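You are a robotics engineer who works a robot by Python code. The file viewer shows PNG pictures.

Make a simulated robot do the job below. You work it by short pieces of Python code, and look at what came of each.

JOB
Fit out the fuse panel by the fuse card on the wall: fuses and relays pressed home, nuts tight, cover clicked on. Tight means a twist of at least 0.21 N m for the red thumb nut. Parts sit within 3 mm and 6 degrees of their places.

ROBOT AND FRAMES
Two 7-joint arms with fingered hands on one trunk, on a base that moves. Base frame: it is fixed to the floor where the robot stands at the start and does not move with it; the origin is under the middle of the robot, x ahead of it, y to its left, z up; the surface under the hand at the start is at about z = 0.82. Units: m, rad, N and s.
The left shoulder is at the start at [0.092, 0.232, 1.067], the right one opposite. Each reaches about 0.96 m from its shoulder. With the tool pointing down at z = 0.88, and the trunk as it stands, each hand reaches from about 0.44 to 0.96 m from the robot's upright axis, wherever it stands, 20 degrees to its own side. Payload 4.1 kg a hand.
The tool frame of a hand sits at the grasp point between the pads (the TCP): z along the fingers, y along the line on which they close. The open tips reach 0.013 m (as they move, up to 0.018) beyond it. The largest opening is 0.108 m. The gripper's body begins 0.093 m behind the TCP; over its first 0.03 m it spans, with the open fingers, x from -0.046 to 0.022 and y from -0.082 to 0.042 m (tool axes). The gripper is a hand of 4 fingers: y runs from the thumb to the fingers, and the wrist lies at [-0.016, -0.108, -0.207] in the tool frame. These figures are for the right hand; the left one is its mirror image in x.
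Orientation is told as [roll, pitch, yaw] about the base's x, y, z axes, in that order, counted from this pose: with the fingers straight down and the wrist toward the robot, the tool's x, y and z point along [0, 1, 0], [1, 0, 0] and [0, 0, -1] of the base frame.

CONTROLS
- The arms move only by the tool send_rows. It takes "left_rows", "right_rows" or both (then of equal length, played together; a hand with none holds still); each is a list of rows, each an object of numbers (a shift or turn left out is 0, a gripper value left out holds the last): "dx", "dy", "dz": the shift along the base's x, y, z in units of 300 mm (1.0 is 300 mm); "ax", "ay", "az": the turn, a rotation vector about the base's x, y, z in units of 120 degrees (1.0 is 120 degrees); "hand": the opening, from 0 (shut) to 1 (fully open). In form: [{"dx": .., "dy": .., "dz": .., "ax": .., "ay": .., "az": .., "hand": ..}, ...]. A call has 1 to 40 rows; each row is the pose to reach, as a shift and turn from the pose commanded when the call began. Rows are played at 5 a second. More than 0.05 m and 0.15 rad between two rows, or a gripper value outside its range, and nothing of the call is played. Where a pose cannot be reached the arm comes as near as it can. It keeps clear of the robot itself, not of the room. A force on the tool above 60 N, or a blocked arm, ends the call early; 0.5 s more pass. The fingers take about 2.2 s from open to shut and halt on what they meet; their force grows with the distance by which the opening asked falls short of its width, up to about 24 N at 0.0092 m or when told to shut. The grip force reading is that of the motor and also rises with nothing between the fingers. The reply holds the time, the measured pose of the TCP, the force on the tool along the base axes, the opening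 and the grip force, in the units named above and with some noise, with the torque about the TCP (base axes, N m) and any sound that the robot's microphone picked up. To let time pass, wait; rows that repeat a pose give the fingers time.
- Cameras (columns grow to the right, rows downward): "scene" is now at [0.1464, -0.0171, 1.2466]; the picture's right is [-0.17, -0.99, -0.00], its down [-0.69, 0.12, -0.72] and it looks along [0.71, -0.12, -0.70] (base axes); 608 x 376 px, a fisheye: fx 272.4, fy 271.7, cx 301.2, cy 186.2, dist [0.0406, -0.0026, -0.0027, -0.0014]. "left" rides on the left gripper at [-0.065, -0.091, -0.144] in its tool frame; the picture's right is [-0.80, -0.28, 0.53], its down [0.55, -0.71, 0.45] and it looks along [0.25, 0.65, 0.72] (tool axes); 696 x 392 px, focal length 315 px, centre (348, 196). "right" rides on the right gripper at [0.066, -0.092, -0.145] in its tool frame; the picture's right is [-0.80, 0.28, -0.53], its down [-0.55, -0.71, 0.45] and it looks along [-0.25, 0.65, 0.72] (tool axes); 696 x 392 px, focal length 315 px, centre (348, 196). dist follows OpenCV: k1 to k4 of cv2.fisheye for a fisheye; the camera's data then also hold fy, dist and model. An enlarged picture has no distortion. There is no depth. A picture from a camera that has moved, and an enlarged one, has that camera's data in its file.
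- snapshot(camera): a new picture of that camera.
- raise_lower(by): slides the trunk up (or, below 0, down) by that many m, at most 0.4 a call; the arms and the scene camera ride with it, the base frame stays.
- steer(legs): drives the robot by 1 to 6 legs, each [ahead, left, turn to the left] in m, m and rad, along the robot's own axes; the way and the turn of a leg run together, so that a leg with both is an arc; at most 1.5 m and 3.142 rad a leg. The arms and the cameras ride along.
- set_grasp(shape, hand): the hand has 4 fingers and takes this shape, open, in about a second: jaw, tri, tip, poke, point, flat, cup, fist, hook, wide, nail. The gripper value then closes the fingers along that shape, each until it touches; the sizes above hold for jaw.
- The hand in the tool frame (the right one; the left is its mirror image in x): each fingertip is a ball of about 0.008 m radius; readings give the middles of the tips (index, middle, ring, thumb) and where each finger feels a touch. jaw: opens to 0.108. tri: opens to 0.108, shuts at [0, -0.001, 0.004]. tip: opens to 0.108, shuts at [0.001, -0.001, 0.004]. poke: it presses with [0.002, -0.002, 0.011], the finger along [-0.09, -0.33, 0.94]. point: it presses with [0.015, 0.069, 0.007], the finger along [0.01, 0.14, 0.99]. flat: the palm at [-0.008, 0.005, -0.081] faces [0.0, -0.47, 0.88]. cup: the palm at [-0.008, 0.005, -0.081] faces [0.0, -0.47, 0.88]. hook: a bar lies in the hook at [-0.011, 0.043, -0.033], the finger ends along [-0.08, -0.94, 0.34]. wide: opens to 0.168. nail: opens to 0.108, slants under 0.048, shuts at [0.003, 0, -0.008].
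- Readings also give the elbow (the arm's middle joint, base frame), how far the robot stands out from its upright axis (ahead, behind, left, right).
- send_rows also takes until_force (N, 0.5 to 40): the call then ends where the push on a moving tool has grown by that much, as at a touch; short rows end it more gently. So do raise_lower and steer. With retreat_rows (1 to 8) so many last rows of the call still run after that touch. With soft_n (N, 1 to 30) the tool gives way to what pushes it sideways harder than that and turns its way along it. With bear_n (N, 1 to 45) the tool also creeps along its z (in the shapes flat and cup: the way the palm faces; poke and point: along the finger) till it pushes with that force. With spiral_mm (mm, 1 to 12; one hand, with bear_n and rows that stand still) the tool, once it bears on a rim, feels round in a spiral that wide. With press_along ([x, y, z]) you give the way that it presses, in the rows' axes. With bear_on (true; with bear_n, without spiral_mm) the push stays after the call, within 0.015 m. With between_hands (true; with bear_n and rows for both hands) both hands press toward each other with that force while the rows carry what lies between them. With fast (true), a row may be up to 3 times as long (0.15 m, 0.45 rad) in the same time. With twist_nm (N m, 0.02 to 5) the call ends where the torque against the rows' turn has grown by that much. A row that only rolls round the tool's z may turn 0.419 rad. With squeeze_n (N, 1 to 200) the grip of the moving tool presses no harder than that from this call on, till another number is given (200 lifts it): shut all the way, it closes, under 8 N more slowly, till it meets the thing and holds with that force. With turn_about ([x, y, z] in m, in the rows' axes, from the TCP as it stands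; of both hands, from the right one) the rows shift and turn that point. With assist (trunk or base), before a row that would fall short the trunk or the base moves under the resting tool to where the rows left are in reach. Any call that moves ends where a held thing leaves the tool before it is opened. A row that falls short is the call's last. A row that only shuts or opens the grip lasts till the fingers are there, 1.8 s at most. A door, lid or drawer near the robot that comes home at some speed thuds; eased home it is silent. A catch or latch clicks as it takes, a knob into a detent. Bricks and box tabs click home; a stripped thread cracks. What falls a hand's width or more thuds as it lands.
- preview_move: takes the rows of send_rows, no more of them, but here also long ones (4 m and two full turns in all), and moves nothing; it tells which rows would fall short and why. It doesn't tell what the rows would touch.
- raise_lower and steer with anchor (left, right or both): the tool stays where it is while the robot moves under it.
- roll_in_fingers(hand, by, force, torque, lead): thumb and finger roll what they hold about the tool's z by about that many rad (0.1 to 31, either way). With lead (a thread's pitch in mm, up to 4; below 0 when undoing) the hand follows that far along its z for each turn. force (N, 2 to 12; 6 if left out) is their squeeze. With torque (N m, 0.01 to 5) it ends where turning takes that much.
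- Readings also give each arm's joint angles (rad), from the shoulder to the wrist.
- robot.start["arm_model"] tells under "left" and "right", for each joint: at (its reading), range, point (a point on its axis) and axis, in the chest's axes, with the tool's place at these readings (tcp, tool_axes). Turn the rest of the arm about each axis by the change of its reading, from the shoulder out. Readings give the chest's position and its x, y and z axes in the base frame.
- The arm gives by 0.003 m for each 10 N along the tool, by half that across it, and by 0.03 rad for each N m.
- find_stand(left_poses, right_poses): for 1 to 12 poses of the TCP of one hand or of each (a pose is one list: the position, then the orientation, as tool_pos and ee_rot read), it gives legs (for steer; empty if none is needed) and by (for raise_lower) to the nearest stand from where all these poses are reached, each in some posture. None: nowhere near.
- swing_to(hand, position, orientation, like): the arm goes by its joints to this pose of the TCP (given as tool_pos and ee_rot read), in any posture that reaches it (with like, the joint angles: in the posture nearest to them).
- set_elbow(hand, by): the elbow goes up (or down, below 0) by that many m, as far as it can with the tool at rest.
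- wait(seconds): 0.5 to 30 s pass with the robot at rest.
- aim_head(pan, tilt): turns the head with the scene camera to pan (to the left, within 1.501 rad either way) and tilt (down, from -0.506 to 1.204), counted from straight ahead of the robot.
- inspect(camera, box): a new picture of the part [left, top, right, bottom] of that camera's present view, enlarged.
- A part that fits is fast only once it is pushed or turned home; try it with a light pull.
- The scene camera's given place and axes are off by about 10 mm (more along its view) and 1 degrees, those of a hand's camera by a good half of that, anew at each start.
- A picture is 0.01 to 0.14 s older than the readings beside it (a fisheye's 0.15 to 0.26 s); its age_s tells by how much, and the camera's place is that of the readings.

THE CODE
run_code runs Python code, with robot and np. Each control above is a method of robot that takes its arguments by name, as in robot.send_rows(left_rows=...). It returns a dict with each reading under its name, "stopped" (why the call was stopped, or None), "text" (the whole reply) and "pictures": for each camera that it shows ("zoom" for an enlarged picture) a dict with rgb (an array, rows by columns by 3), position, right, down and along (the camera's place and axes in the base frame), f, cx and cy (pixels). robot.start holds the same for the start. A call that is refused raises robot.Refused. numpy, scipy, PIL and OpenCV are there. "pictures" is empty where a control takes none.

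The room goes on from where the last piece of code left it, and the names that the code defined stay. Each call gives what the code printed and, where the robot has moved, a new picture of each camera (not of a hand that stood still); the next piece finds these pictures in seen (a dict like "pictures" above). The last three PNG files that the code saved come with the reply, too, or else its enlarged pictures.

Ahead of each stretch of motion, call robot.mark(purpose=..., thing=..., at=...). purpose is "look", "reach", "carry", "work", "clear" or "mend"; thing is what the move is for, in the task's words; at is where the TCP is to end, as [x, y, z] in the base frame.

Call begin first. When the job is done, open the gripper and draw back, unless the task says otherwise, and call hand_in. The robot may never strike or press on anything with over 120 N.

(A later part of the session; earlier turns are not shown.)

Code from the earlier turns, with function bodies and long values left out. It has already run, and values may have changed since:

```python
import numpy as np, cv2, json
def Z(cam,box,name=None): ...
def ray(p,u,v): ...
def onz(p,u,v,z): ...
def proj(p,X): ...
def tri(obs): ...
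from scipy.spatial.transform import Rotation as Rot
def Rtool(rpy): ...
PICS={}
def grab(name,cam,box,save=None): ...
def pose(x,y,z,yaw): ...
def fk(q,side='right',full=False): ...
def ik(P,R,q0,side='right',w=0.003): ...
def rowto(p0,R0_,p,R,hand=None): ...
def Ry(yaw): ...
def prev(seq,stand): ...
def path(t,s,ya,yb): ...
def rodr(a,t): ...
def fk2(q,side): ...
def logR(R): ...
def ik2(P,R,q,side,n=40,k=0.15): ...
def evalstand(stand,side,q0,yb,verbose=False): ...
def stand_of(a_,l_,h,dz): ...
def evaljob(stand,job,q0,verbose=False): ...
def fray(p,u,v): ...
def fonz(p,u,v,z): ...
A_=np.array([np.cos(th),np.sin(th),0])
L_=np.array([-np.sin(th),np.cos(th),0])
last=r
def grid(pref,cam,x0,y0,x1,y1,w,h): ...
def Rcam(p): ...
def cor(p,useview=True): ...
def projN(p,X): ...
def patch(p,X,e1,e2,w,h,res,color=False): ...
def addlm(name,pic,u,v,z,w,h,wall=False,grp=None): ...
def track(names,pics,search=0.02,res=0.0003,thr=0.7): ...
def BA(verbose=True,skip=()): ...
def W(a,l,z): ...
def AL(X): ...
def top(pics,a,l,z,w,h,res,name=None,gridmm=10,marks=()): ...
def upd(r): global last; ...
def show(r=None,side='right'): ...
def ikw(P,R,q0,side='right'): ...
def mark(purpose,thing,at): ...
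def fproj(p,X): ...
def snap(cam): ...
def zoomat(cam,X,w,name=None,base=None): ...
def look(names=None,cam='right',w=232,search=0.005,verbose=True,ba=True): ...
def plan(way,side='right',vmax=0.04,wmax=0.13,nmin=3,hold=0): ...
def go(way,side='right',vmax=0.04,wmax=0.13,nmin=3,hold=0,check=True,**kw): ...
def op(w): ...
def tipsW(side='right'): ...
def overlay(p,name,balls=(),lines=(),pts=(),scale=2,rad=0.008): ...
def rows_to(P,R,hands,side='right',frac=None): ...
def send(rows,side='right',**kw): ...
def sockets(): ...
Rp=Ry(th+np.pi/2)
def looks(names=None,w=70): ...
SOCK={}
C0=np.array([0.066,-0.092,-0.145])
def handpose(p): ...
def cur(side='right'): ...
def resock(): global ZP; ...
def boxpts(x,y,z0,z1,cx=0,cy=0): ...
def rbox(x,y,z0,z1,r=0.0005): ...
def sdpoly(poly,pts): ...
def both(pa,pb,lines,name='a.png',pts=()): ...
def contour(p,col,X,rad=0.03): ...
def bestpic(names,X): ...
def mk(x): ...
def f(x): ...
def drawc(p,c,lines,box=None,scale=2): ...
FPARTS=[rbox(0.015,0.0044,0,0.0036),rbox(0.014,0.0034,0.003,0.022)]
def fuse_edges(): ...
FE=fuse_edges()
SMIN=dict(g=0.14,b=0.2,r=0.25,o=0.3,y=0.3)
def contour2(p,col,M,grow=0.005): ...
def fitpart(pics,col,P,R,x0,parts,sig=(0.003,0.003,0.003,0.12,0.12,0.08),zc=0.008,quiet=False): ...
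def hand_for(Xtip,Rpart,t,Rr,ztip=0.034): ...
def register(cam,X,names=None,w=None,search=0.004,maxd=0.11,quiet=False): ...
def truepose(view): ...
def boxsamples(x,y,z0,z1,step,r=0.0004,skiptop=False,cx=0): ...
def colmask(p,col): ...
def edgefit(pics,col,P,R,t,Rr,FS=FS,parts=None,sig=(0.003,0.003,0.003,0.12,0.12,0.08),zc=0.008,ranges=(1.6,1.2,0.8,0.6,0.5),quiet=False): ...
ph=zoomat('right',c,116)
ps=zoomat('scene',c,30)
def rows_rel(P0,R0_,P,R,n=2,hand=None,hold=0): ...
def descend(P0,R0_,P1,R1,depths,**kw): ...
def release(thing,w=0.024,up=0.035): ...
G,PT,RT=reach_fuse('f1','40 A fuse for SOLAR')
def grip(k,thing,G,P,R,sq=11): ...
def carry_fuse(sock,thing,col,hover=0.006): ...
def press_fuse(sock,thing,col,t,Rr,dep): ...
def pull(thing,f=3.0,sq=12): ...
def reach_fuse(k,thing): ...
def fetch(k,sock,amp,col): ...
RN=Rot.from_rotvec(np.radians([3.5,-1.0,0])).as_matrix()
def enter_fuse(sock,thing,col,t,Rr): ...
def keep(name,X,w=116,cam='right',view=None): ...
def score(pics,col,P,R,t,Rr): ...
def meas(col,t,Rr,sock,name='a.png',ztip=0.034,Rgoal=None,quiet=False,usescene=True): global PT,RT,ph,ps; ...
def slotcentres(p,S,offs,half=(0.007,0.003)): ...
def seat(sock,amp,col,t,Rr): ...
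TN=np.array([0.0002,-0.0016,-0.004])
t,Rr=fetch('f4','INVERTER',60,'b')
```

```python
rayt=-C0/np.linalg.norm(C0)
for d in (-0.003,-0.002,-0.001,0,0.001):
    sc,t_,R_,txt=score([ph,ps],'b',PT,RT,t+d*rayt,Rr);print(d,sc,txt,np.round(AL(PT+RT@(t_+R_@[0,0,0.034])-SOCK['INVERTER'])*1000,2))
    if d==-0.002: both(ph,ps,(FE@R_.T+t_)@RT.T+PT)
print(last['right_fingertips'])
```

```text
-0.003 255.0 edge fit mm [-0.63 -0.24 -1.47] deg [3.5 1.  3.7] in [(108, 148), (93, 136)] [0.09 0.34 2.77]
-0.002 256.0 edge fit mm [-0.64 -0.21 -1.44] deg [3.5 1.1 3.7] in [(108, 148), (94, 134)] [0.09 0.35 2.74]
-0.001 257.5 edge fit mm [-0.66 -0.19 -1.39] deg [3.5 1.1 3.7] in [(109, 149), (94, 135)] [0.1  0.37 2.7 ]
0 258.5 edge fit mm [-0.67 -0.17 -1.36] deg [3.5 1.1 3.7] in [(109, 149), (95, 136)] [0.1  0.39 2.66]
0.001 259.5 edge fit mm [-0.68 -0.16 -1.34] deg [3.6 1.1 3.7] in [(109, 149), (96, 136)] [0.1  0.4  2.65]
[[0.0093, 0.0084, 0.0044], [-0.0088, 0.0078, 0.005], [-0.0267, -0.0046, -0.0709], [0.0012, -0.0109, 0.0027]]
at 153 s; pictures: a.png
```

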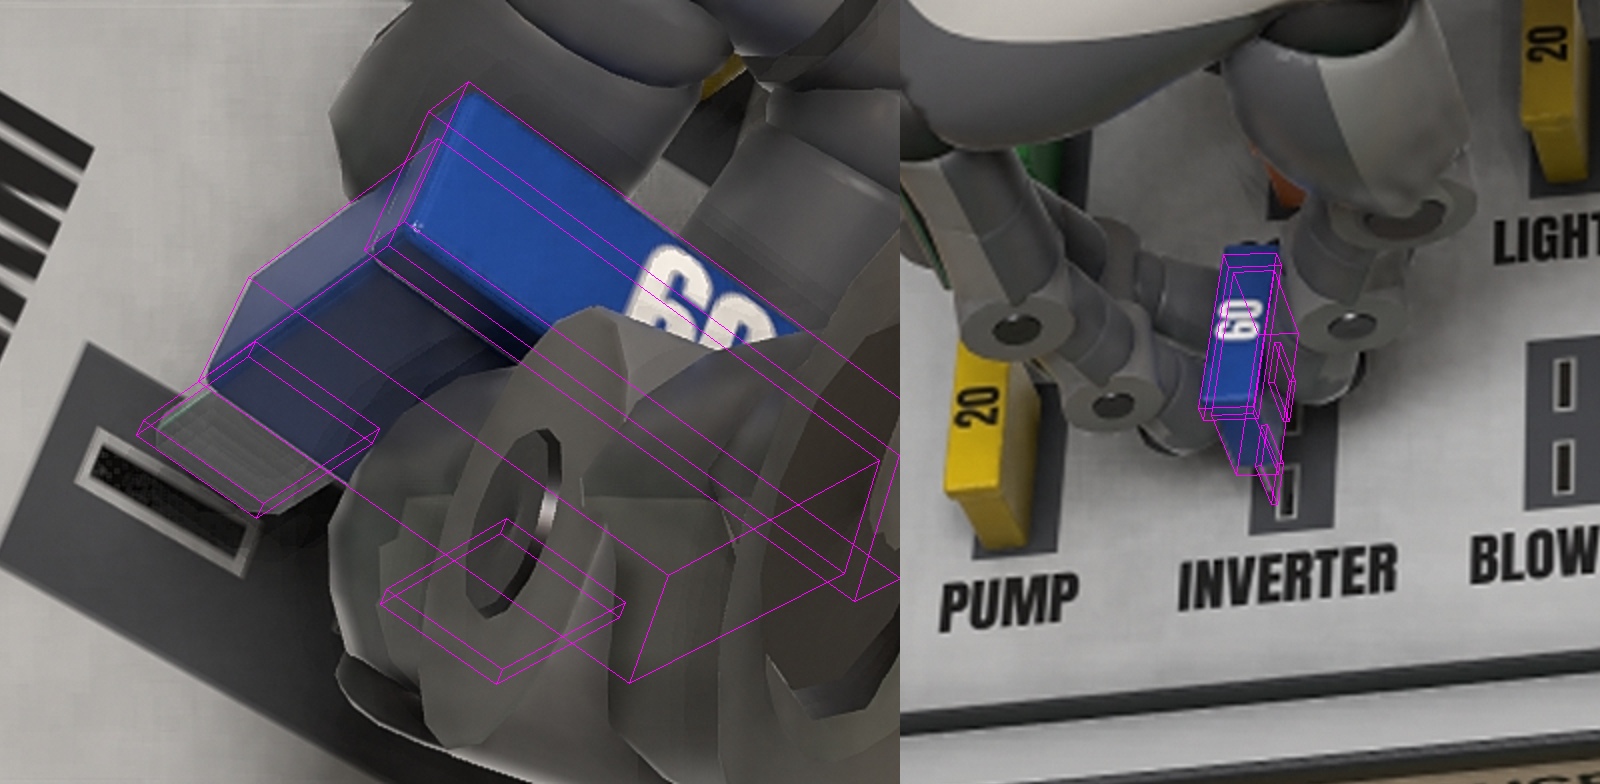

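```python
seat('INVERTER',60,'b',t-0.0007*rayt,Rr)
TN=np.array([0.0,-0.001,-0.0033]);RN=Rot.from_rotvec(np.radians([3.5,-0.3,1.5])).as_matrix()
t,Rr=fetch('b5','BLOWER',50,'r')
```

```text
t 154.9 AL [0.4548 0.3643 0.8776] rot [-1.15 -3.38 93.98] F [-0.5, 0.2, 4.0] M [-0.02, 0.0, -0.03] w 0.0017 gf 10.9 q [1.136, 0.487, -1.536, 1.667, 1.208, -0.56, -0.094] stop None
   > right_touch: [[0.0103, 0.0029, 0.0036], [-0.0092, 0.0002, 0.004], -, [0.0002, -0.0057, 0.0029]]
   > right joints allow a turn about the tool's z of: [2.443, -2.793]
edge fit mm [ 0.13 -1.85 -4.16] deg [3.5 1.1 3.6] in [(113, 154), (120, 163)] [289.5, 289.5, 289.5, 289.0]
tip - socket (a,l,z) mm [-0.53 -0.3  -3.24] tilt deg [-0.   0.1 -0.2] finger yaw 1.9
t 156.6 AL [0.4542 0.3632 0.8663] rot [-1.43 -3.67 93.75] F [-1.9, -1.7, 20.8] M [-0.06, 0.05, 0.01] w 0.0016 gf 21.5 q [1.122, 0.473, -1.539, 1.635, 1.213, -0.546, -0.117] stop None
   > right_touch: [[0.0104, 0.0025, 0.004], [-0.0116, 0.0012, 0.004], -, [0.0, -0.0064, 0.0029]]
   > right joints allow a turn about the tool's z of: [2.269, -2.793]
   > heard: snap
t 157.7 AL [0.4543 0.363  0.8684] rot [-1.15 -3.38 94.04] F [3.3, 0.6, -4.6] M [0.0, -0.01, 0.01] w 0.0009 gf 12.3 q [1.122, 0.482, -1.538, 1.658, 1.199, -0.557, -0.099] stop None
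   > right_touch: [[0.0097, 0.0028, 0.0042], [-0.01, 0.0016, 0.0048], -, [0.0006, -0.0049, 0.0025]]
   > right joints allow a turn about the tool's z of: [2.269, -2.793]
edge fit mm [ 0.35 -1.77 -4.43] deg [2.6 0.4 3.7] in [(110, 151), (94, 163)] [259.0, 257.0, 256.0, 255.5]
tip - socket (a,l,z) mm [ -0.2    0.13 -12.09] tilt deg [-0.9 -0.6 -0.2] finger yaw 2.1
t 159.2 AL [0.4538 0.3621 0.906 ] rot [-1.2  -3.27 93.87] F [0.5, 0.2, -0.4] M [-0.01, -0.02, -0.03] w 0.0198 gf 0.0 q [1.164, 0.517, -1.508, 1.724, 1.213, -0.599, -0.061] stop None
   > right joints allow a turn about the tool's z of: [2.269, -2.967]
t 164.2 AL [ 0.5074 -0.2517  0.8594] rot [-0.11 -0.06  2.94] F [0.2, 0.4, 0.1] M [-0.01, 0.0, 0.01] w 0.0251 gf 0.1 q [0.264, 1.372, -0.963, 1.777, 0.408, -0.506, 1.19] stop None
   > right joints allow a turn about the tool's z of: [2.443, -0.349]
right70 5 marks [ 0.1  0.3  0.4 -0.8  0.3  0.5] rms mm 0.04
grasp error tool mm [-0.16 -0.32  0.2 ]
t 165.9 AL [ 0.5075 -0.2526  0.8582] rot [-0.11 -0.11  2.94] F [1.2, 0.3, -0.2] M [0.01, -0.02, 0.02] w 0.0036 gf 11.1 q [0.26, 1.372, -0.962, 1.777, 0.405, -0.506, 1.192] stop None
   > right_touch: [[0.0095, 0.0018, 0.0031], [-0.0082, 0.0019, 0.0058], -, [0.0002, -0.0056, 0.0011]]
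   > right joints allow a turn about the tool's z of: [2.443, -0.349]
t 171.3 AL [0.4533 0.3174 0.8899] rot [ 0.52 -3.44 91.29] F [1.3, 0.7, -0.4] M [0.0, -0.03, 0.0] w 0.0032 gf 10.5 q [1.127, 0.609, -1.539, 1.777, 1.208, -0.55, -0.051] stop None
   > right_touch: [[0.01, 0.002, 0.0033], [-0.0081, 0.0021, 0.0041], -, [0.0002, -0.006, 0.0019]]
   > right joints allow a turn about the tool's z of: [2.269, -2.967]
edge fit mm [-1.85 -1.37 -2.89] deg [3.5 1.6 1.9] in [(84, 148), (88, 141)] [214.0, 213.5, 212.5, 190.5]
tip - socket (a,l,z) mm [-0.79  0.35  6.18] tilt deg [0.  2.2 0.5] finger yaw 4.2
hand error [-1.35  0.65  0.61]
at 171 s; pictures: scene, right, b.png, a.png
```

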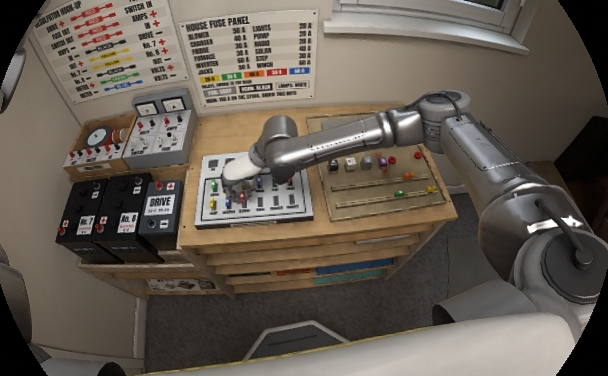

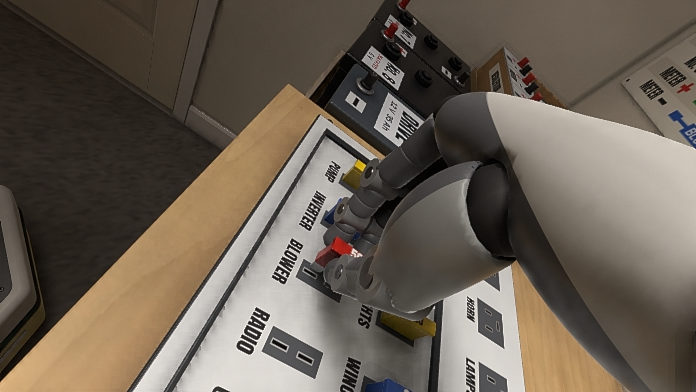

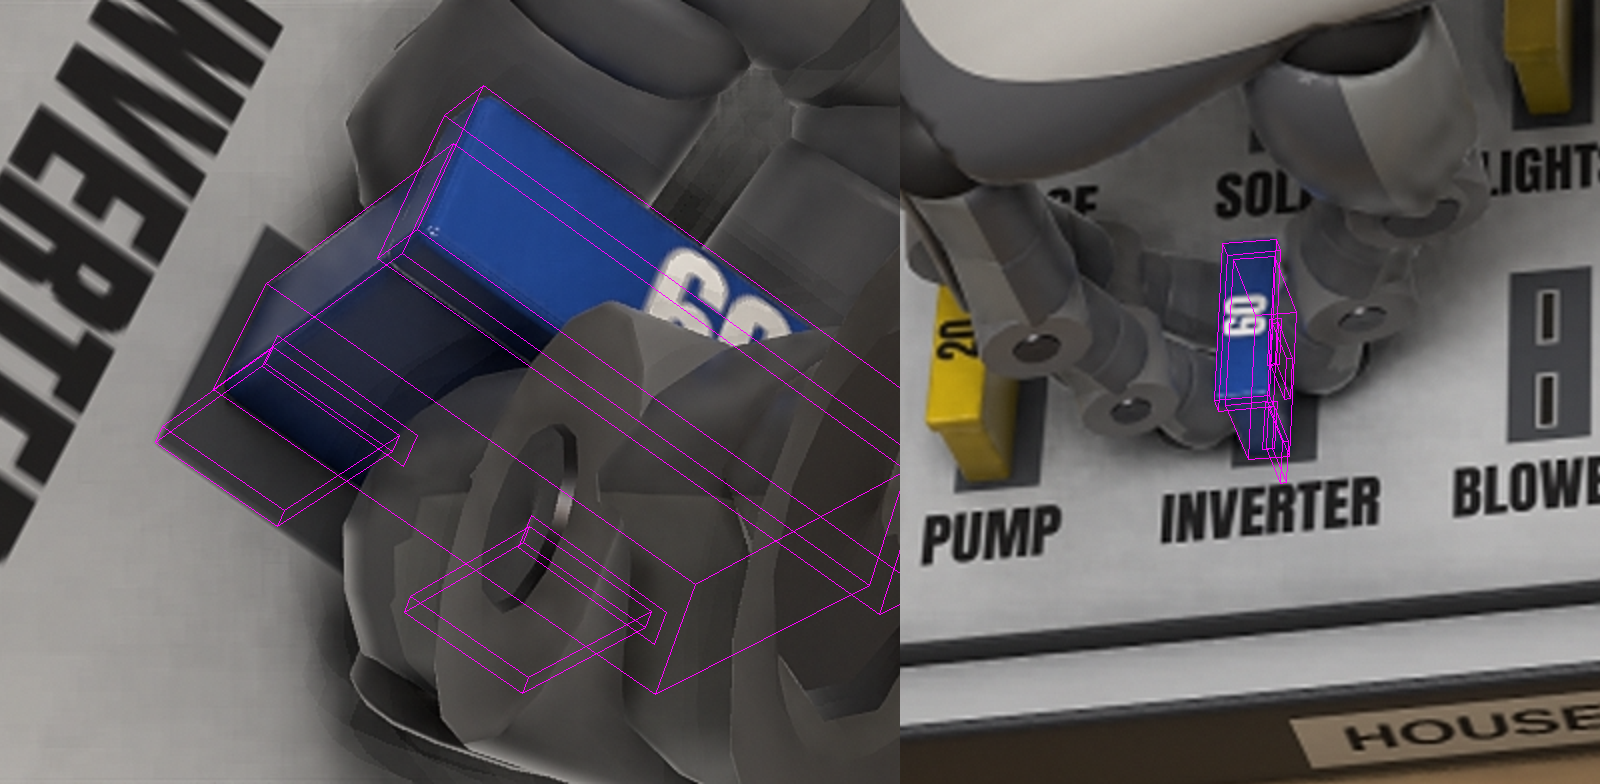

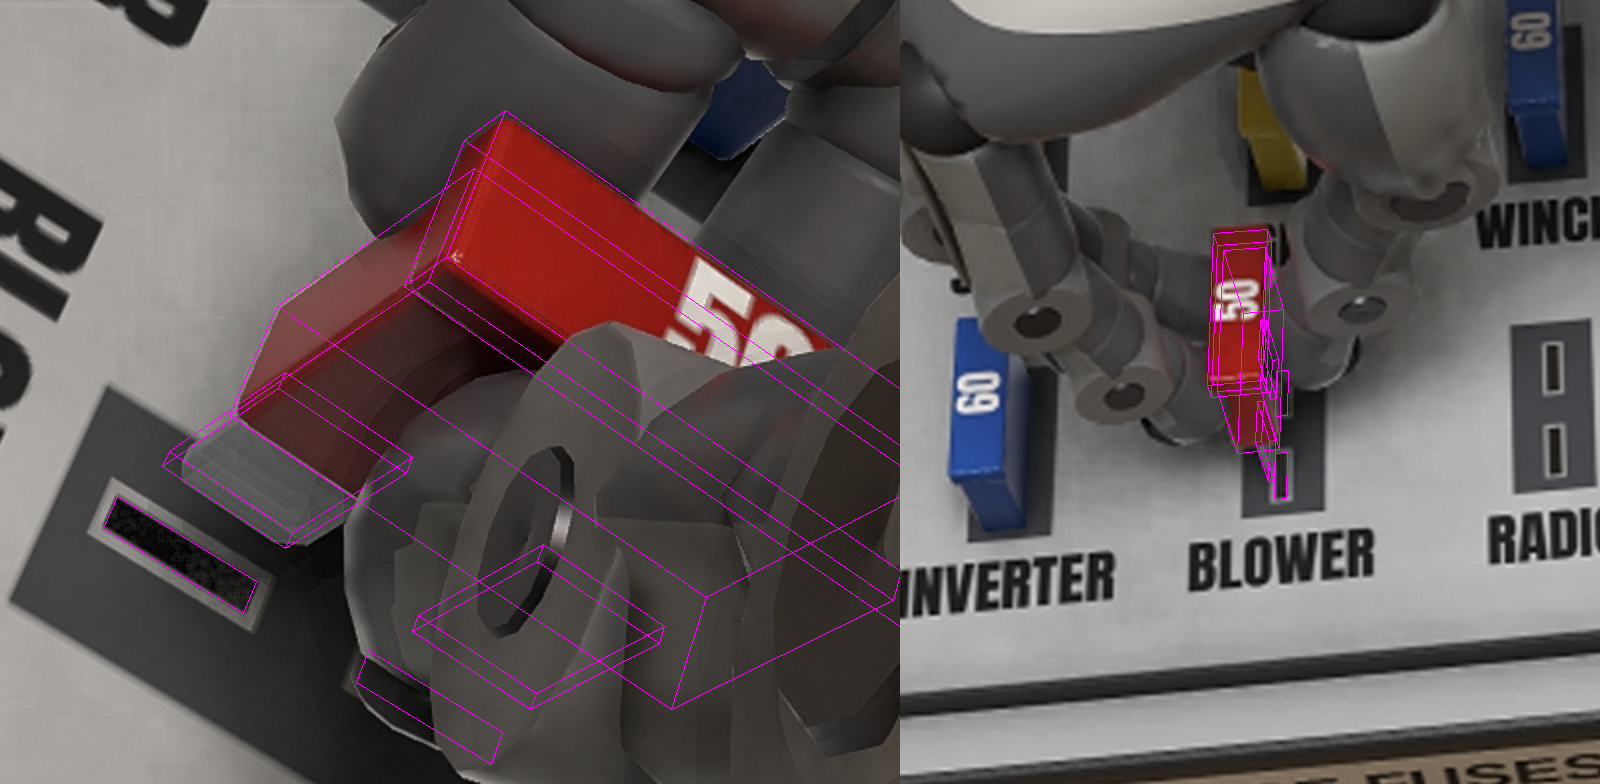

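```python
seat('BLOWER',50,'r',t-0.0006*rayt,Rr)
t,Rr=fetch('f5','RADIO',20,'y')
```

```text
t 173.0 AL [0.4531 0.3171 0.8754] rot [-1.95 -3.55 92.03] F [-0.8, 0.7, 3.5] M [-0.01, 0.01, -0.01] w 0.0032 gf 10.8 q [1.091, 0.599, -1.545, 1.766, 1.115, -0.539, -0.035] stop None
   > right_touch: [[0.0102, 0.0023, 0.0042], [-0.0094, 0.0024, 0.0034], -, [-0.0007, -0.0062, 0.0024]]
   > right joints allow a turn about the tool's z of: [2.443, -3.142]
edge fit mm [-1.44 -2.31 -4.5 ] deg [2.5 2.1 0.9] in [(84, 143), (112, 157)] [238.0, 237.5, 236.5, 236.5]
tip - socket (a,l,z) mm [-0.35 -0.16 -5.12] tilt deg [-1.   0.2 -1. ] finger yaw -0.3
t 174.8 AL [0.4539 0.3187 0.868 ] rot [-2.12 -3.72 91.98] F [-1.4, -1.9, 18.9] M [-0.05, 0.07, -0.04] w 0.0024 gf 22.6 q [1.08, 0.586, -1.548, 1.744, 1.115, -0.525, -0.051] stop None
   > right_touch: [[0.0103, 0.0028, 0.0032], [-0.0072, 0.0019, 0.0045], -, [0.0011, -0.0064, 0.0028]]
   > right joints allow a turn about the tool's z of: [2.443, -2.967]
   > heard: snap
t 175.9 AL [0.4538 0.3161 0.8696] rot [-1.95 -3.5  91.98] F [1.8, 1.3, -3.6] M [0.04, 0.0, 0.01] w 0.0014 gf 13.0 q [1.08, 0.595, -1.545, 1.758, 1.11, -0.536, -0.04] stop None
   > right_touch: [[0.0096, 0.0032, 0.0039], [-0.0098, 0.0017, 0.0049], -, [0.0007, -0.0048, 0.0019]]
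   > right joints allow a turn about the tool's z of: [2.443, -3.142]
edge fit mm [-1.06 -1.86 -4.4 ] deg [2.2 2.1 0.9] in [(82, 146), (126, 161)] [249.0, 249.0, 247.0, 247.0]
tip - socket (a,l,z) mm [ -0.22   0.49 -12.38] tilt deg [-1.5  0.2 -1. ] finger yaw 2.3
t 177.4 AL [0.4521 0.3156 0.9083] rot [-2.01 -3.5  92.03] F [0.1, -0.1, -0.5] M [-0.01, 0.01, -0.02] w 0.0219 gf 0.2 q [1.124, 0.632, -1.517, 1.833, 1.124, -0.579, 0.0] stop None
   > right joints allow a turn about the tool's z of: [2.269, -3.142]
t 182.3 AL [ 0.4471 -0.2551  0.8574] rot [0.17 0.4  2.88] F [0.6, -0.2, 0.8] M [-0.01, -0.02, 0.03] w 0.0269 gf 0.0 q [0.089, 1.449, -0.908, 1.883, 0.216, -0.475, 1.368] stop None
   > right joints allow a turn about the tool's z of: [2.269, -5.76]
right77 3 marks [-2.2  0.5 -0.7  0.  -0.8 -0.1] rms mm 0.03
grasp error tool mm [ 0.25  0.29 -0.64]
t 184.2 AL [ 0.4475 -0.2554  0.8579] rot [ 0.23 -0.06  2.77] F [0.2, -0.7, 0.1] M [-0.03, -0.02, 0.01] w 0.0015 gf 10.4 q [0.08, 1.447, -0.897, 1.883, 0.202, -0.475, 1.375] stop None
   > right_touch: [[0.0096, 0.0036, 0.0035], [-0.0094, 0.0026, 0.0047], -, [-0.0002, -0.0058, 0.002]]
   > right joints allow a turn about the tool's z of: [2.269, -5.76]
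t 189.4 AL [0.4528 0.2691 0.8907] rot [-0.23 -3.61 91.46] F [0.0, -0.4, -0.6] M [0.01, -0.01, 0.0] w 0.0014 gf 11.1 q [1.127, 0.724, -1.576, 1.862, 1.206, -0.504, -0.07] stop None
   > right_touch: [[0.0099, 0.0025, 0.0031], [-0.0087, 0.0013, 0.0036], -, [-0.0006, -0.006, 0.0026]]
   > right joints allow a turn about the tool's z of: [2.269, -3.142]
edge fit mm [-1.55 -1.64 -2.27] deg [4.2 2.8 3. ] in [(125, 156), (117, 146)] [304.5, 304.5, 303.0, 303.0]
tip - socket (a,l,z) mm [-1.86 -1.09  6.62] tilt deg [0.5 2.6 1.7] finger yaw 2.7
hand error [-1.85 -0.26  1.65]
at 189 s; pictures: scene, right, b.png, a.png
```

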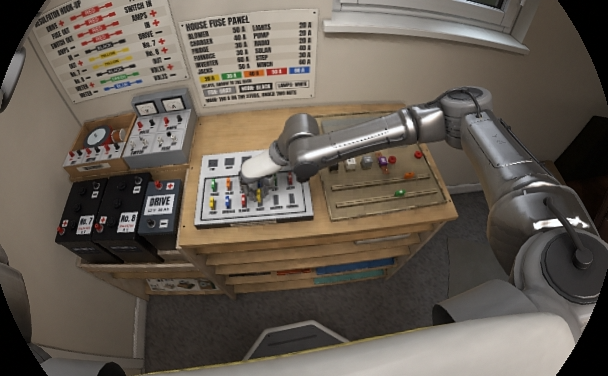

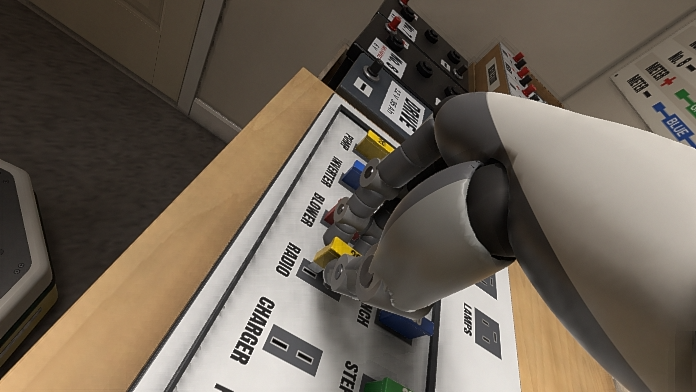

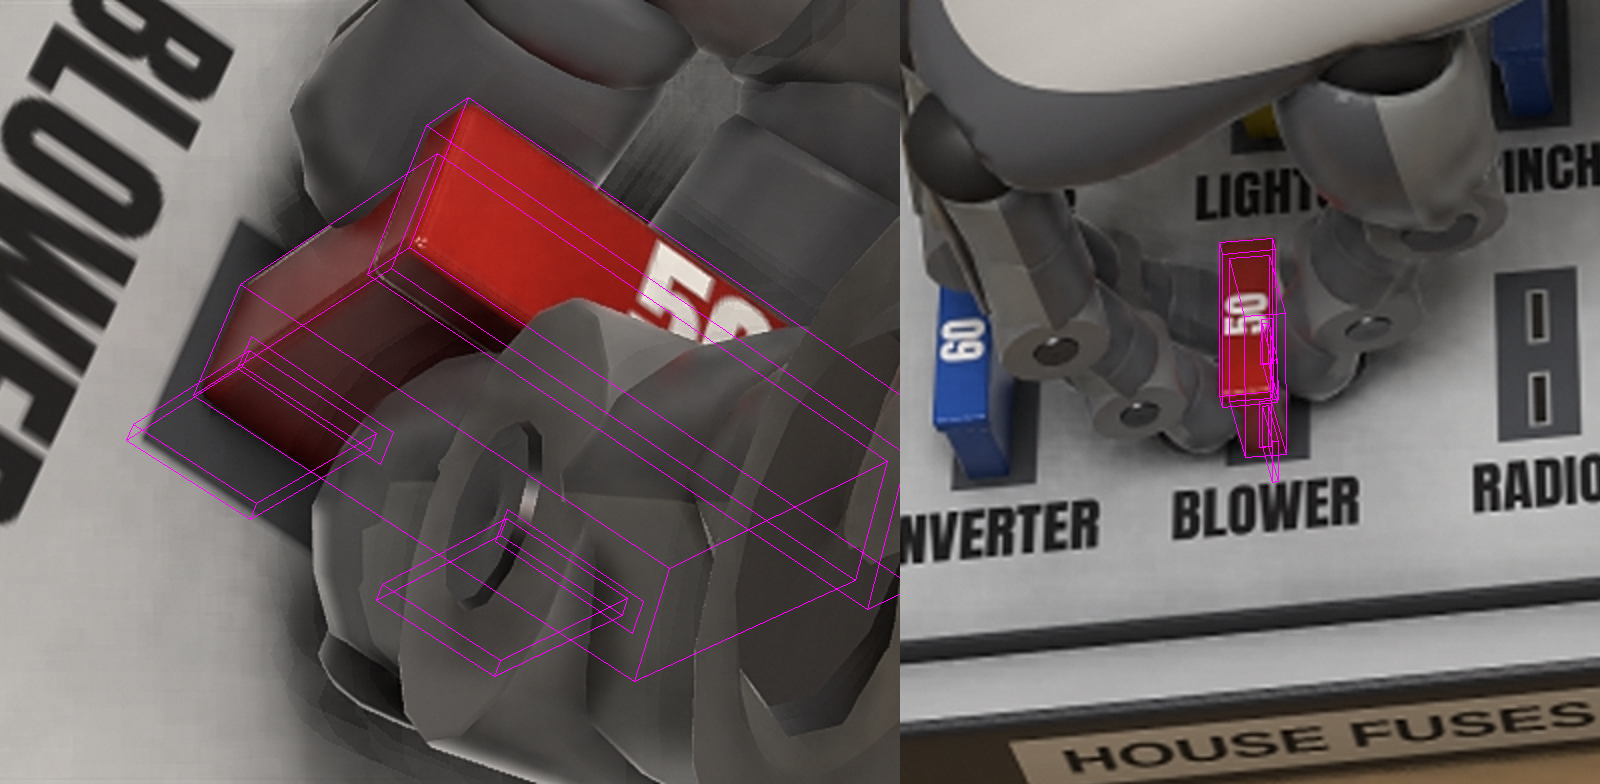

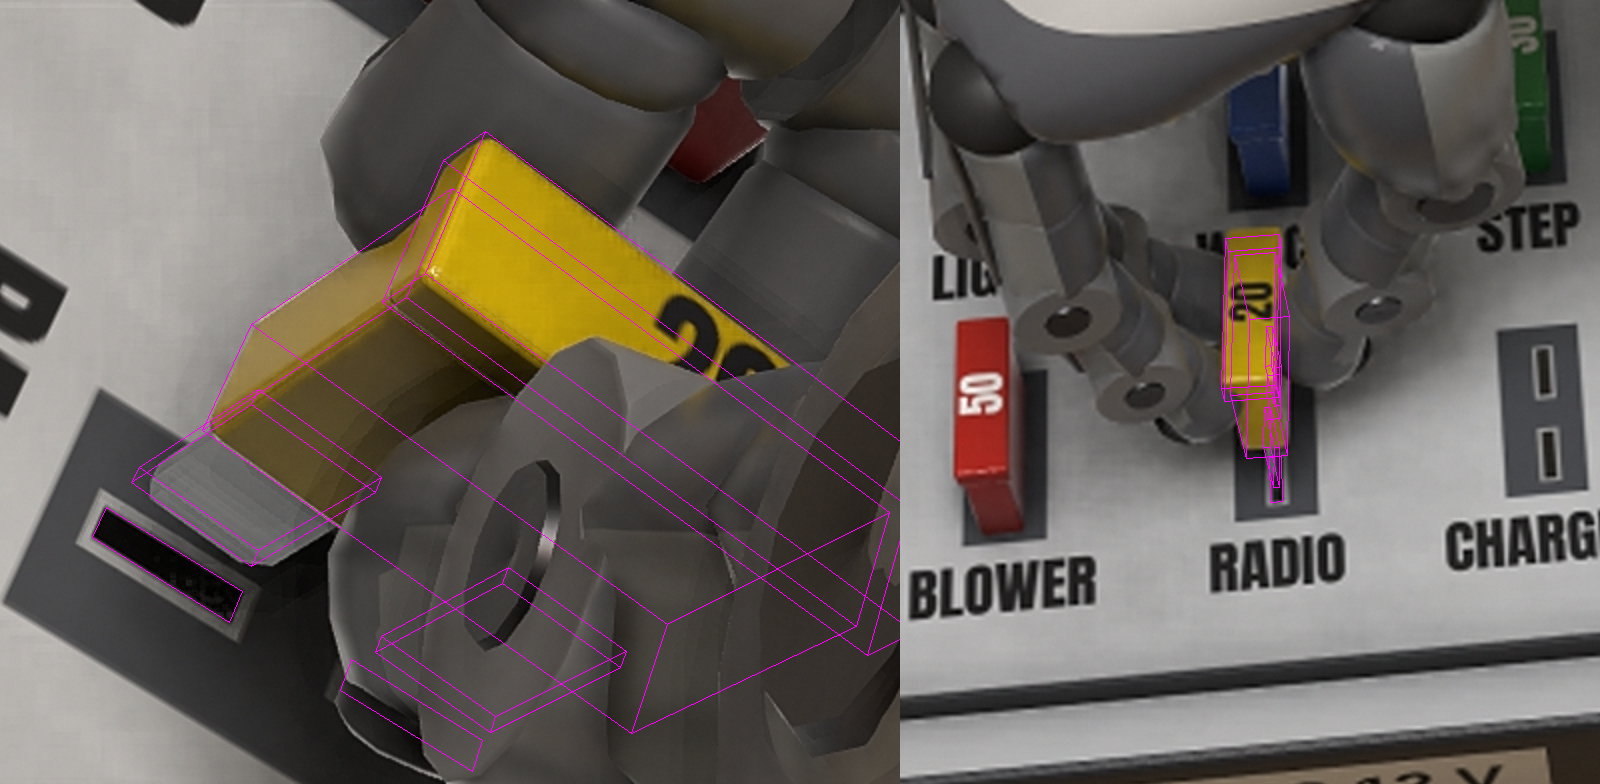

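```python
seat('RADIO',20,'y',t-0.0006*rayt,Rr)
TN=np.array([-0.0005,-0.0014,-0.0033]);RN=Rot.from_rotvec(np.radians([3.5,0.8,1.5])).as_matrix();CARRYB=np.array([0.0003,-0.0017,0.0])
t,Rr=fetch('b4','CHARGER',40,'o')
```

```text
t 191.1 AL [0.4526 0.272  0.8775] rot [-2.52 -3.72 93.29] F [-0.3, -0.7, 3.8] M [0.0, 0.01, 0.0] w 0.0011 gf 11.0 q [1.103, 0.707, -1.585, 1.841, 1.159, -0.487, -0.101] stop None
   > right_touch: [[0.0103, 0.0018, 0.0031], [-0.0086, 0.0014, 0.0033], -, [0.0, -0.006, 0.0031]]
   > right joints allow a turn about the tool's z of: [2.443, -3.142]
edge fit mm [-1.12 -2.76 -3.97] deg [4.8 2.6 2.3] in [(116, 150), (121, 180)] [295.0, 293.5, 293.5, 293.5]
tip - socket (a,l,z) mm [-0.73 -0.17 -5.31] tilt deg [ 1.   0.2 -0.8] finger yaw 1.3
t 192.8 AL [0.454  0.2726 0.8684] rot [-2.81 -4.07 93.47] F [0.1, -2.3, 20.3] M [-0.05, 0.06, -0.01] w 0.0 gf 22.0 q [1.093, 0.696, -1.59, 1.819, 1.161, -0.473, -0.12] stop None
   > right_touch: [[0.0103, 0.0026, 0.0034], [-0.0068, 0.0012, 0.0041], -, [-0.0002, -0.0065, 0.0032]]
   > right joints allow a turn about the tool's z of: [2.618, -3.142]
   > heard: snap
t 193.9 AL [0.4534 0.2723 0.871 ] rot [-2.52 -3.84 93.29] F [1.9, -1.0, -5.6] M [0.02, -0.02, -0.01] w 0.0 gf 11.9 q [1.093, 0.703, -1.585, 1.834, 1.154, -0.483, -0.108] stop None
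   > right_touch: [[0.0095, 0.0026, 0.0036], [-0.01, 0.0005, 0.0047], -, [0.0, -0.0068, 0.0034]]
   > right joints allow a turn about the tool's z of: [2.443, -3.142]
edge fit mm [-1.25 -2.24 -3.09] deg [3.3 2.8 2.2] in [(115, 153), (147, 209)] [319.5, 318.0, 316.5, 315.5]
tip - socket (a,l,z) mm [ -0.21   0.27 -12.34] tilt deg [-0.6  0.3 -1.1] finger yaw 4.5
t 195.4 AL [0.4525 0.2716 0.907 ] rot [-2.64 -3.9  93.35] F [-0.2, 0.3, 0.3] M [-0.02, -0.02, 0.0] w 0.0174 gf 0.1 q [1.138, 0.742, -1.56, 1.899, 1.178, -0.52, -0.079] stop None
   > right joints allow a turn about the tool's z of: [2.269, -3.142]
t 200.2 AL [ 0.5048 -0.1953  0.8585] rot [-0.17  0.06  2.65] F [0.9, 0.0, -0.2] M [-0.01, 0.01, 0.0] w 0.0246 gf 0.1 q [0.298, 1.318, -0.986, 1.869, 0.33, -0.651, 1.271] stop None
   > right joints allow a turn about the tool's z of: [2.269, -0.524]
right84 4 marks [ 0.8  0.7  0.  -0.3  0.4 -0.2] rms mm 0.03
grasp error tool mm [-0.55 -0.01  0.89]
t 201.7 AL [ 0.505  -0.1961  0.8582] rot [-0.17  0.06  2.65] F [0.3, 0.5, -0.3] M [0.02, 0.02, -0.01] w 0.0042 gf 10.6 q [0.3, 1.316, -0.988, 1.866, 0.33, -0.649, 1.269] stop None
   > right_touch: [[0.0093, 0.0036, 0.0034], [-0.0087, 0.0044, 0.0019], -, [0.0012, -0.0038, 0.0039]]
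   > right joints allow a turn about the tool's z of: [2.269, -0.524]
t 206.7 AL [0.4523 0.2229 0.887 ] rot [-0.8  -3.55 91.46] F [0.5, 0.6, 0.0] M [-0.01, -0.03, 0.0] w 0.0034 gf 11.1 q [1.112, 0.824, -1.599, 1.911, 1.244, -0.464, -0.152] stop None
   > right_touch: [[0.009, 0.0045, 0.0042], [-0.0087, 0.0045, 0.0023], -, [0.0015, -0.0044, 0.003]]
   > right joints allow a turn about the tool's z of: [2.269, 0.0]
edge fit mm [-0.15  0.25 -4.06] deg [ 4.  -2.3  0. ] in [(114, 154), (143, 190)] [314.0, 313.0, 313.0, 313.0]
tip - socket (a,l,z) mm [0.39 0.57 6.25] tilt deg [ 0.3 -3.1 -1.3] finger yaw -0.9
hand error [-1.06 -0.84 -0.66]
at 207 s; pictures: scene, right, b.png, a.png
```

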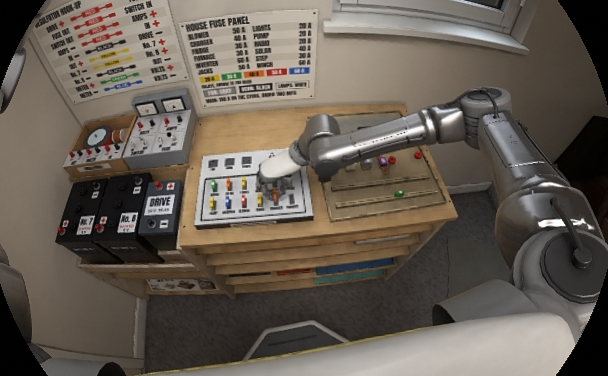

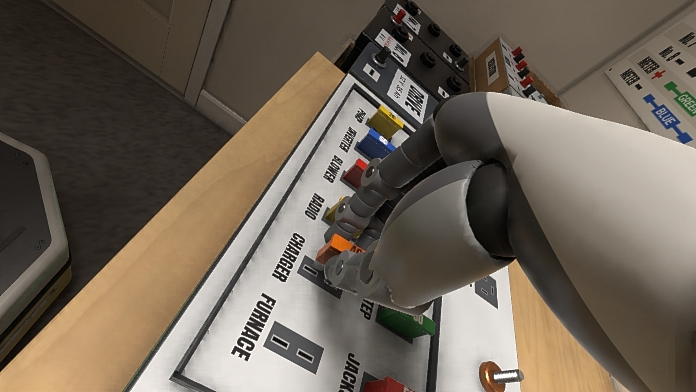

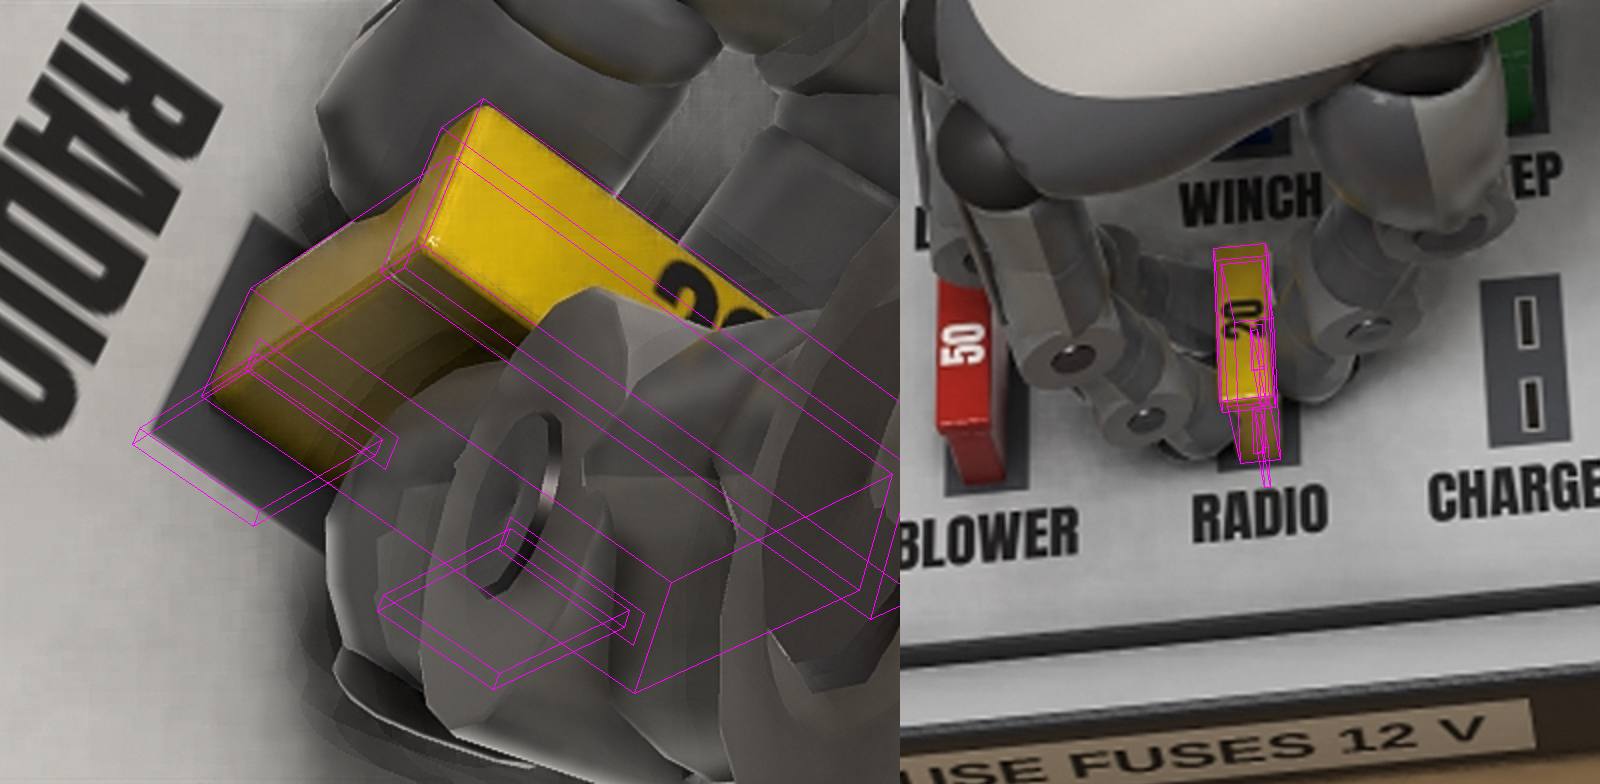

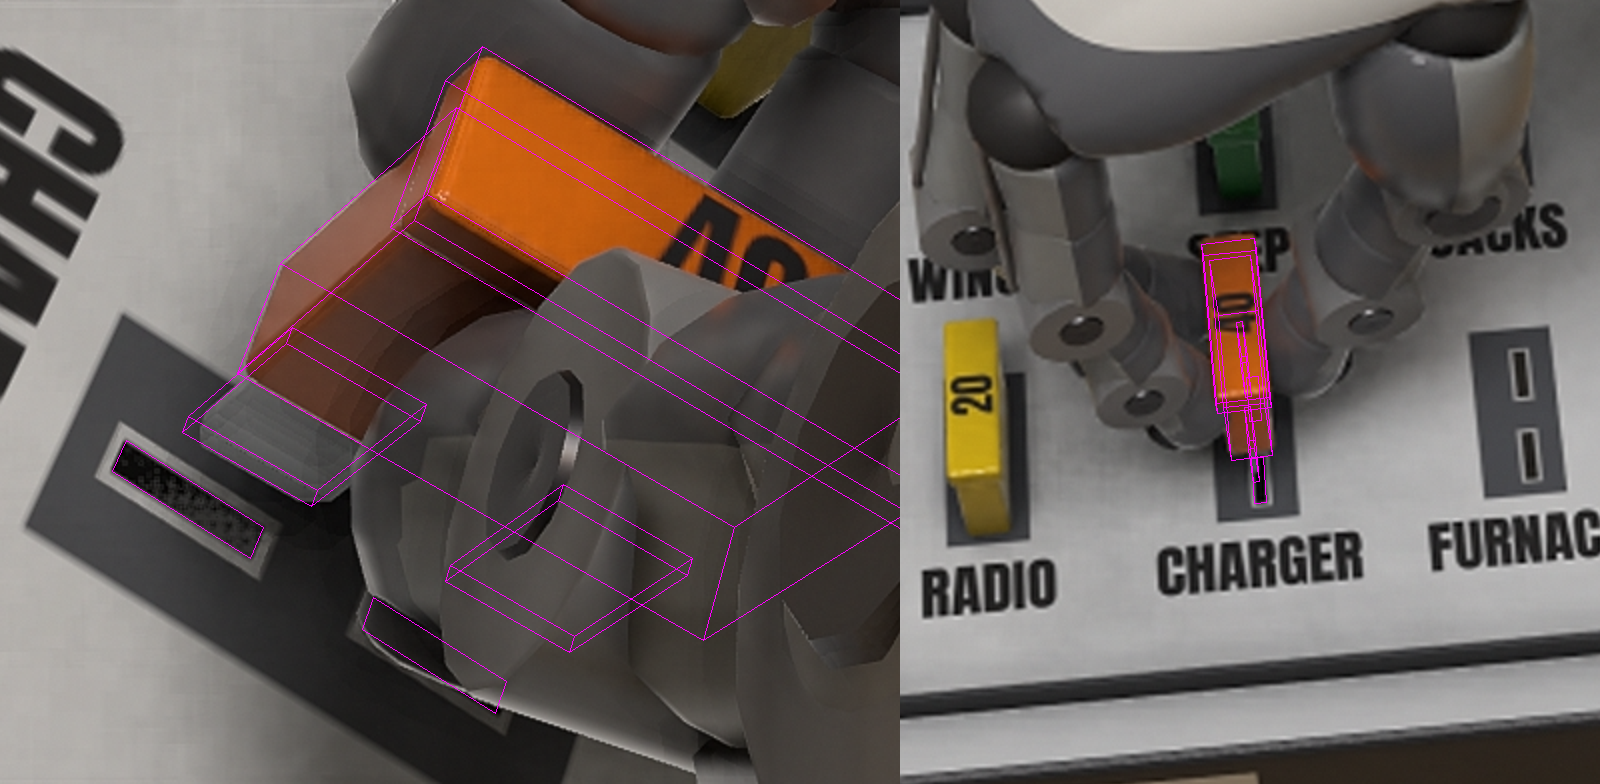

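```python
keep('stud1_b',W(0.612,0.227,0.87))
seat('CHARGER',40,'o',t,Rr)
TN=np.array([0.0,-0.001,-0.0036]);RN=Rot.from_rotvec(np.radians([3.5,0,1])).as_matrix()
t,Rr=fetch('f3','FURNACE',30,'g')
keep('stud2_b',W(0.612,0.16,0.87));
```

```text
t 208.7 AL [0.4548 0.2245 0.8761] rot [ 2.29 -4.01 90.09] F [0.0, -1.2, 1.0] M [-0.01, 0.0, -0.02] w 0.0014 gf 10.7 q [1.117, 0.805, -1.607, 1.861, 1.37, -0.447, -0.222] stop stopped in row 6 (right hand): the force on the tool changed by as much as was asked; the commanded pose now lies on the row's line, as far along as the tool got
   > right_touch: [[0.0084, 0.004, 0.0045], [-0.0094, 0.0044, 0.0038], -, [0.0012, -0.0029, 0.0046]]
   > right joints allow a turn about the tool's z of: [0.0, 0.0]
   > stopped in row 6 (right hand): the force on the tool changed by as much as was asked; the commanded pose now lies on the row's line, as far along as the tool got
edge fit mm [-0.04  0.3  -4.14] deg [ 5.1 -1.8 -0.2] in [(119, 151), (194, 235)] [372.5, 371.5, 371.5, 365.5]
tip - socket (a,l,z) mm [-0.35 -0.54 -5.93] tilt deg [ 1.   0.5 -0.3] finger yaw -3.1
t 210.4 AL [0.4548 0.2242 0.8686] rot [ 2.06 -4.18 89.97] F [-2.4, -3.1, 18.3] M [-0.04, 0.04, 0.03] w 0.0027 gf 22.0 q [1.105, 0.792, -1.609, 1.838, 1.375, -0.436, -0.243] stop None
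   > right_touch: [[0.0098, 0.0038, 0.0046], [-0.0103, 0.0048, 0.0026], -, [0.0014, -0.0032, 0.0037]]
   > right joints allow a turn about the tool's z of: [0.0, 0.0]
   > heard: snap
t 211.5 AL [0.4533 0.2238 0.87  ] rot [ 2.41 -3.95 90.03] F [0.2, -1.9, -4.9] M [-0.04, 0.02, 0.01] w 0.0024 gf 12.2 q [1.107, 0.798, -1.607, 1.85, 1.365, -0.445, -0.229] stop None
   > right_touch: [[0.009, 0.0037, 0.0034], [-0.009, 0.0041, 0.0021], -, [0.0011, -0.004, 0.0027]]
   > right joints allow a turn about the tool's z of: [0.0, 0.0]
edge fit mm [ 0.08 -0.08 -4.54] deg [ 4.1 -2.4 -0.1] in [(114, 152), (159, 201)] [330.0, 329.5, 328.5, 328.5]
tip - socket (a,l,z) mm [ -0.27  -0.02 -12.19] tilt deg [ 0.1 -0.1 -0.2] finger yaw -1.7
t 213.0 AL [0.4553 0.2233 0.9074] rot [ 2.23 -4.07 90.03] F [-1.4, 0.1, -0.4] M [0.04, 0.03, 0.0] w 0.0201 gf 0.1 q [1.15, 0.841, -1.58, 1.918, 1.384, -0.483, -0.194] stop None
   > right joints allow a turn about the tool's z of: [0.0, 0.0]
t 217.6 AL [ 0.4402 -0.1437  0.857 ] rot [0.17 0.06 2.82] F [-0.1, -0.2, -0.6] M [0.01, 0.0, 0.02] w 0.0276 gf 0.1 q [0.188, 1.309, -0.988, 2.061, 0.129, -0.792, 1.426] stop None
   > right joints allow a turn about the tool's z of: [1.92, -5.934]
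right91 2 marks [-1.   1.  -1.  -0.6 -0.4  0.1] rms mm 0.04
grasp error tool mm [ 0.68  2.36 -2.01]
t 219.5 AL [ 0.4427 -0.1429  0.8568] rot [0.17 0.06 2.82] F [1.4, -1.3, 0.0] M [0.01, -0.03, -0.02] w 0.0037 gf 11.1 q [0.195, 1.309, -0.988, 2.063, 0.138, -0.798, 1.422] stop None
   > right_touch: [[0.0101, 0.0012, 0.0044], [-0.0084, 0.0016, 0.0047], -, [0.0013, -0.0058, 0.0026]]
   > right joints allow a turn about the tool's z of: [1.92, -5.934]
t 223.8 AL [0.4558 0.1802 0.8899] rot [-0.11 -3.5  90.66] F [-0.5, -0.7, 0.1] M [0.01, 0.02, 0.01] w 0.0032 gf 10.7 q [1.138, 0.92, -1.646, 1.948, 1.346, -0.414, -0.243] stop None
   > right_touch: [[0.0095, 0.0012, 0.0045], [-0.0083, 0.0023, 0.0038], -, [0.0004, -0.006, 0.0018]]
   > right joints allow a turn about the tool's z of: [0.0, 0.0]
edge fit mm [-0.51 -2.3  -4.82] deg [ 3.2 -0.8 -0.4] in [(115, 151), (135, 190)] [307.5, 307.0, 305.5, 225.0]
tip - socket (a,l,z) mm [1.57 0.3  8.91] tilt deg [-0.4 -0.9 -0.9] finger yaw -1.2
hand error [0.53 1.42 1.77]
at 224 s; pictures: scene, right, b.png, a.png
```

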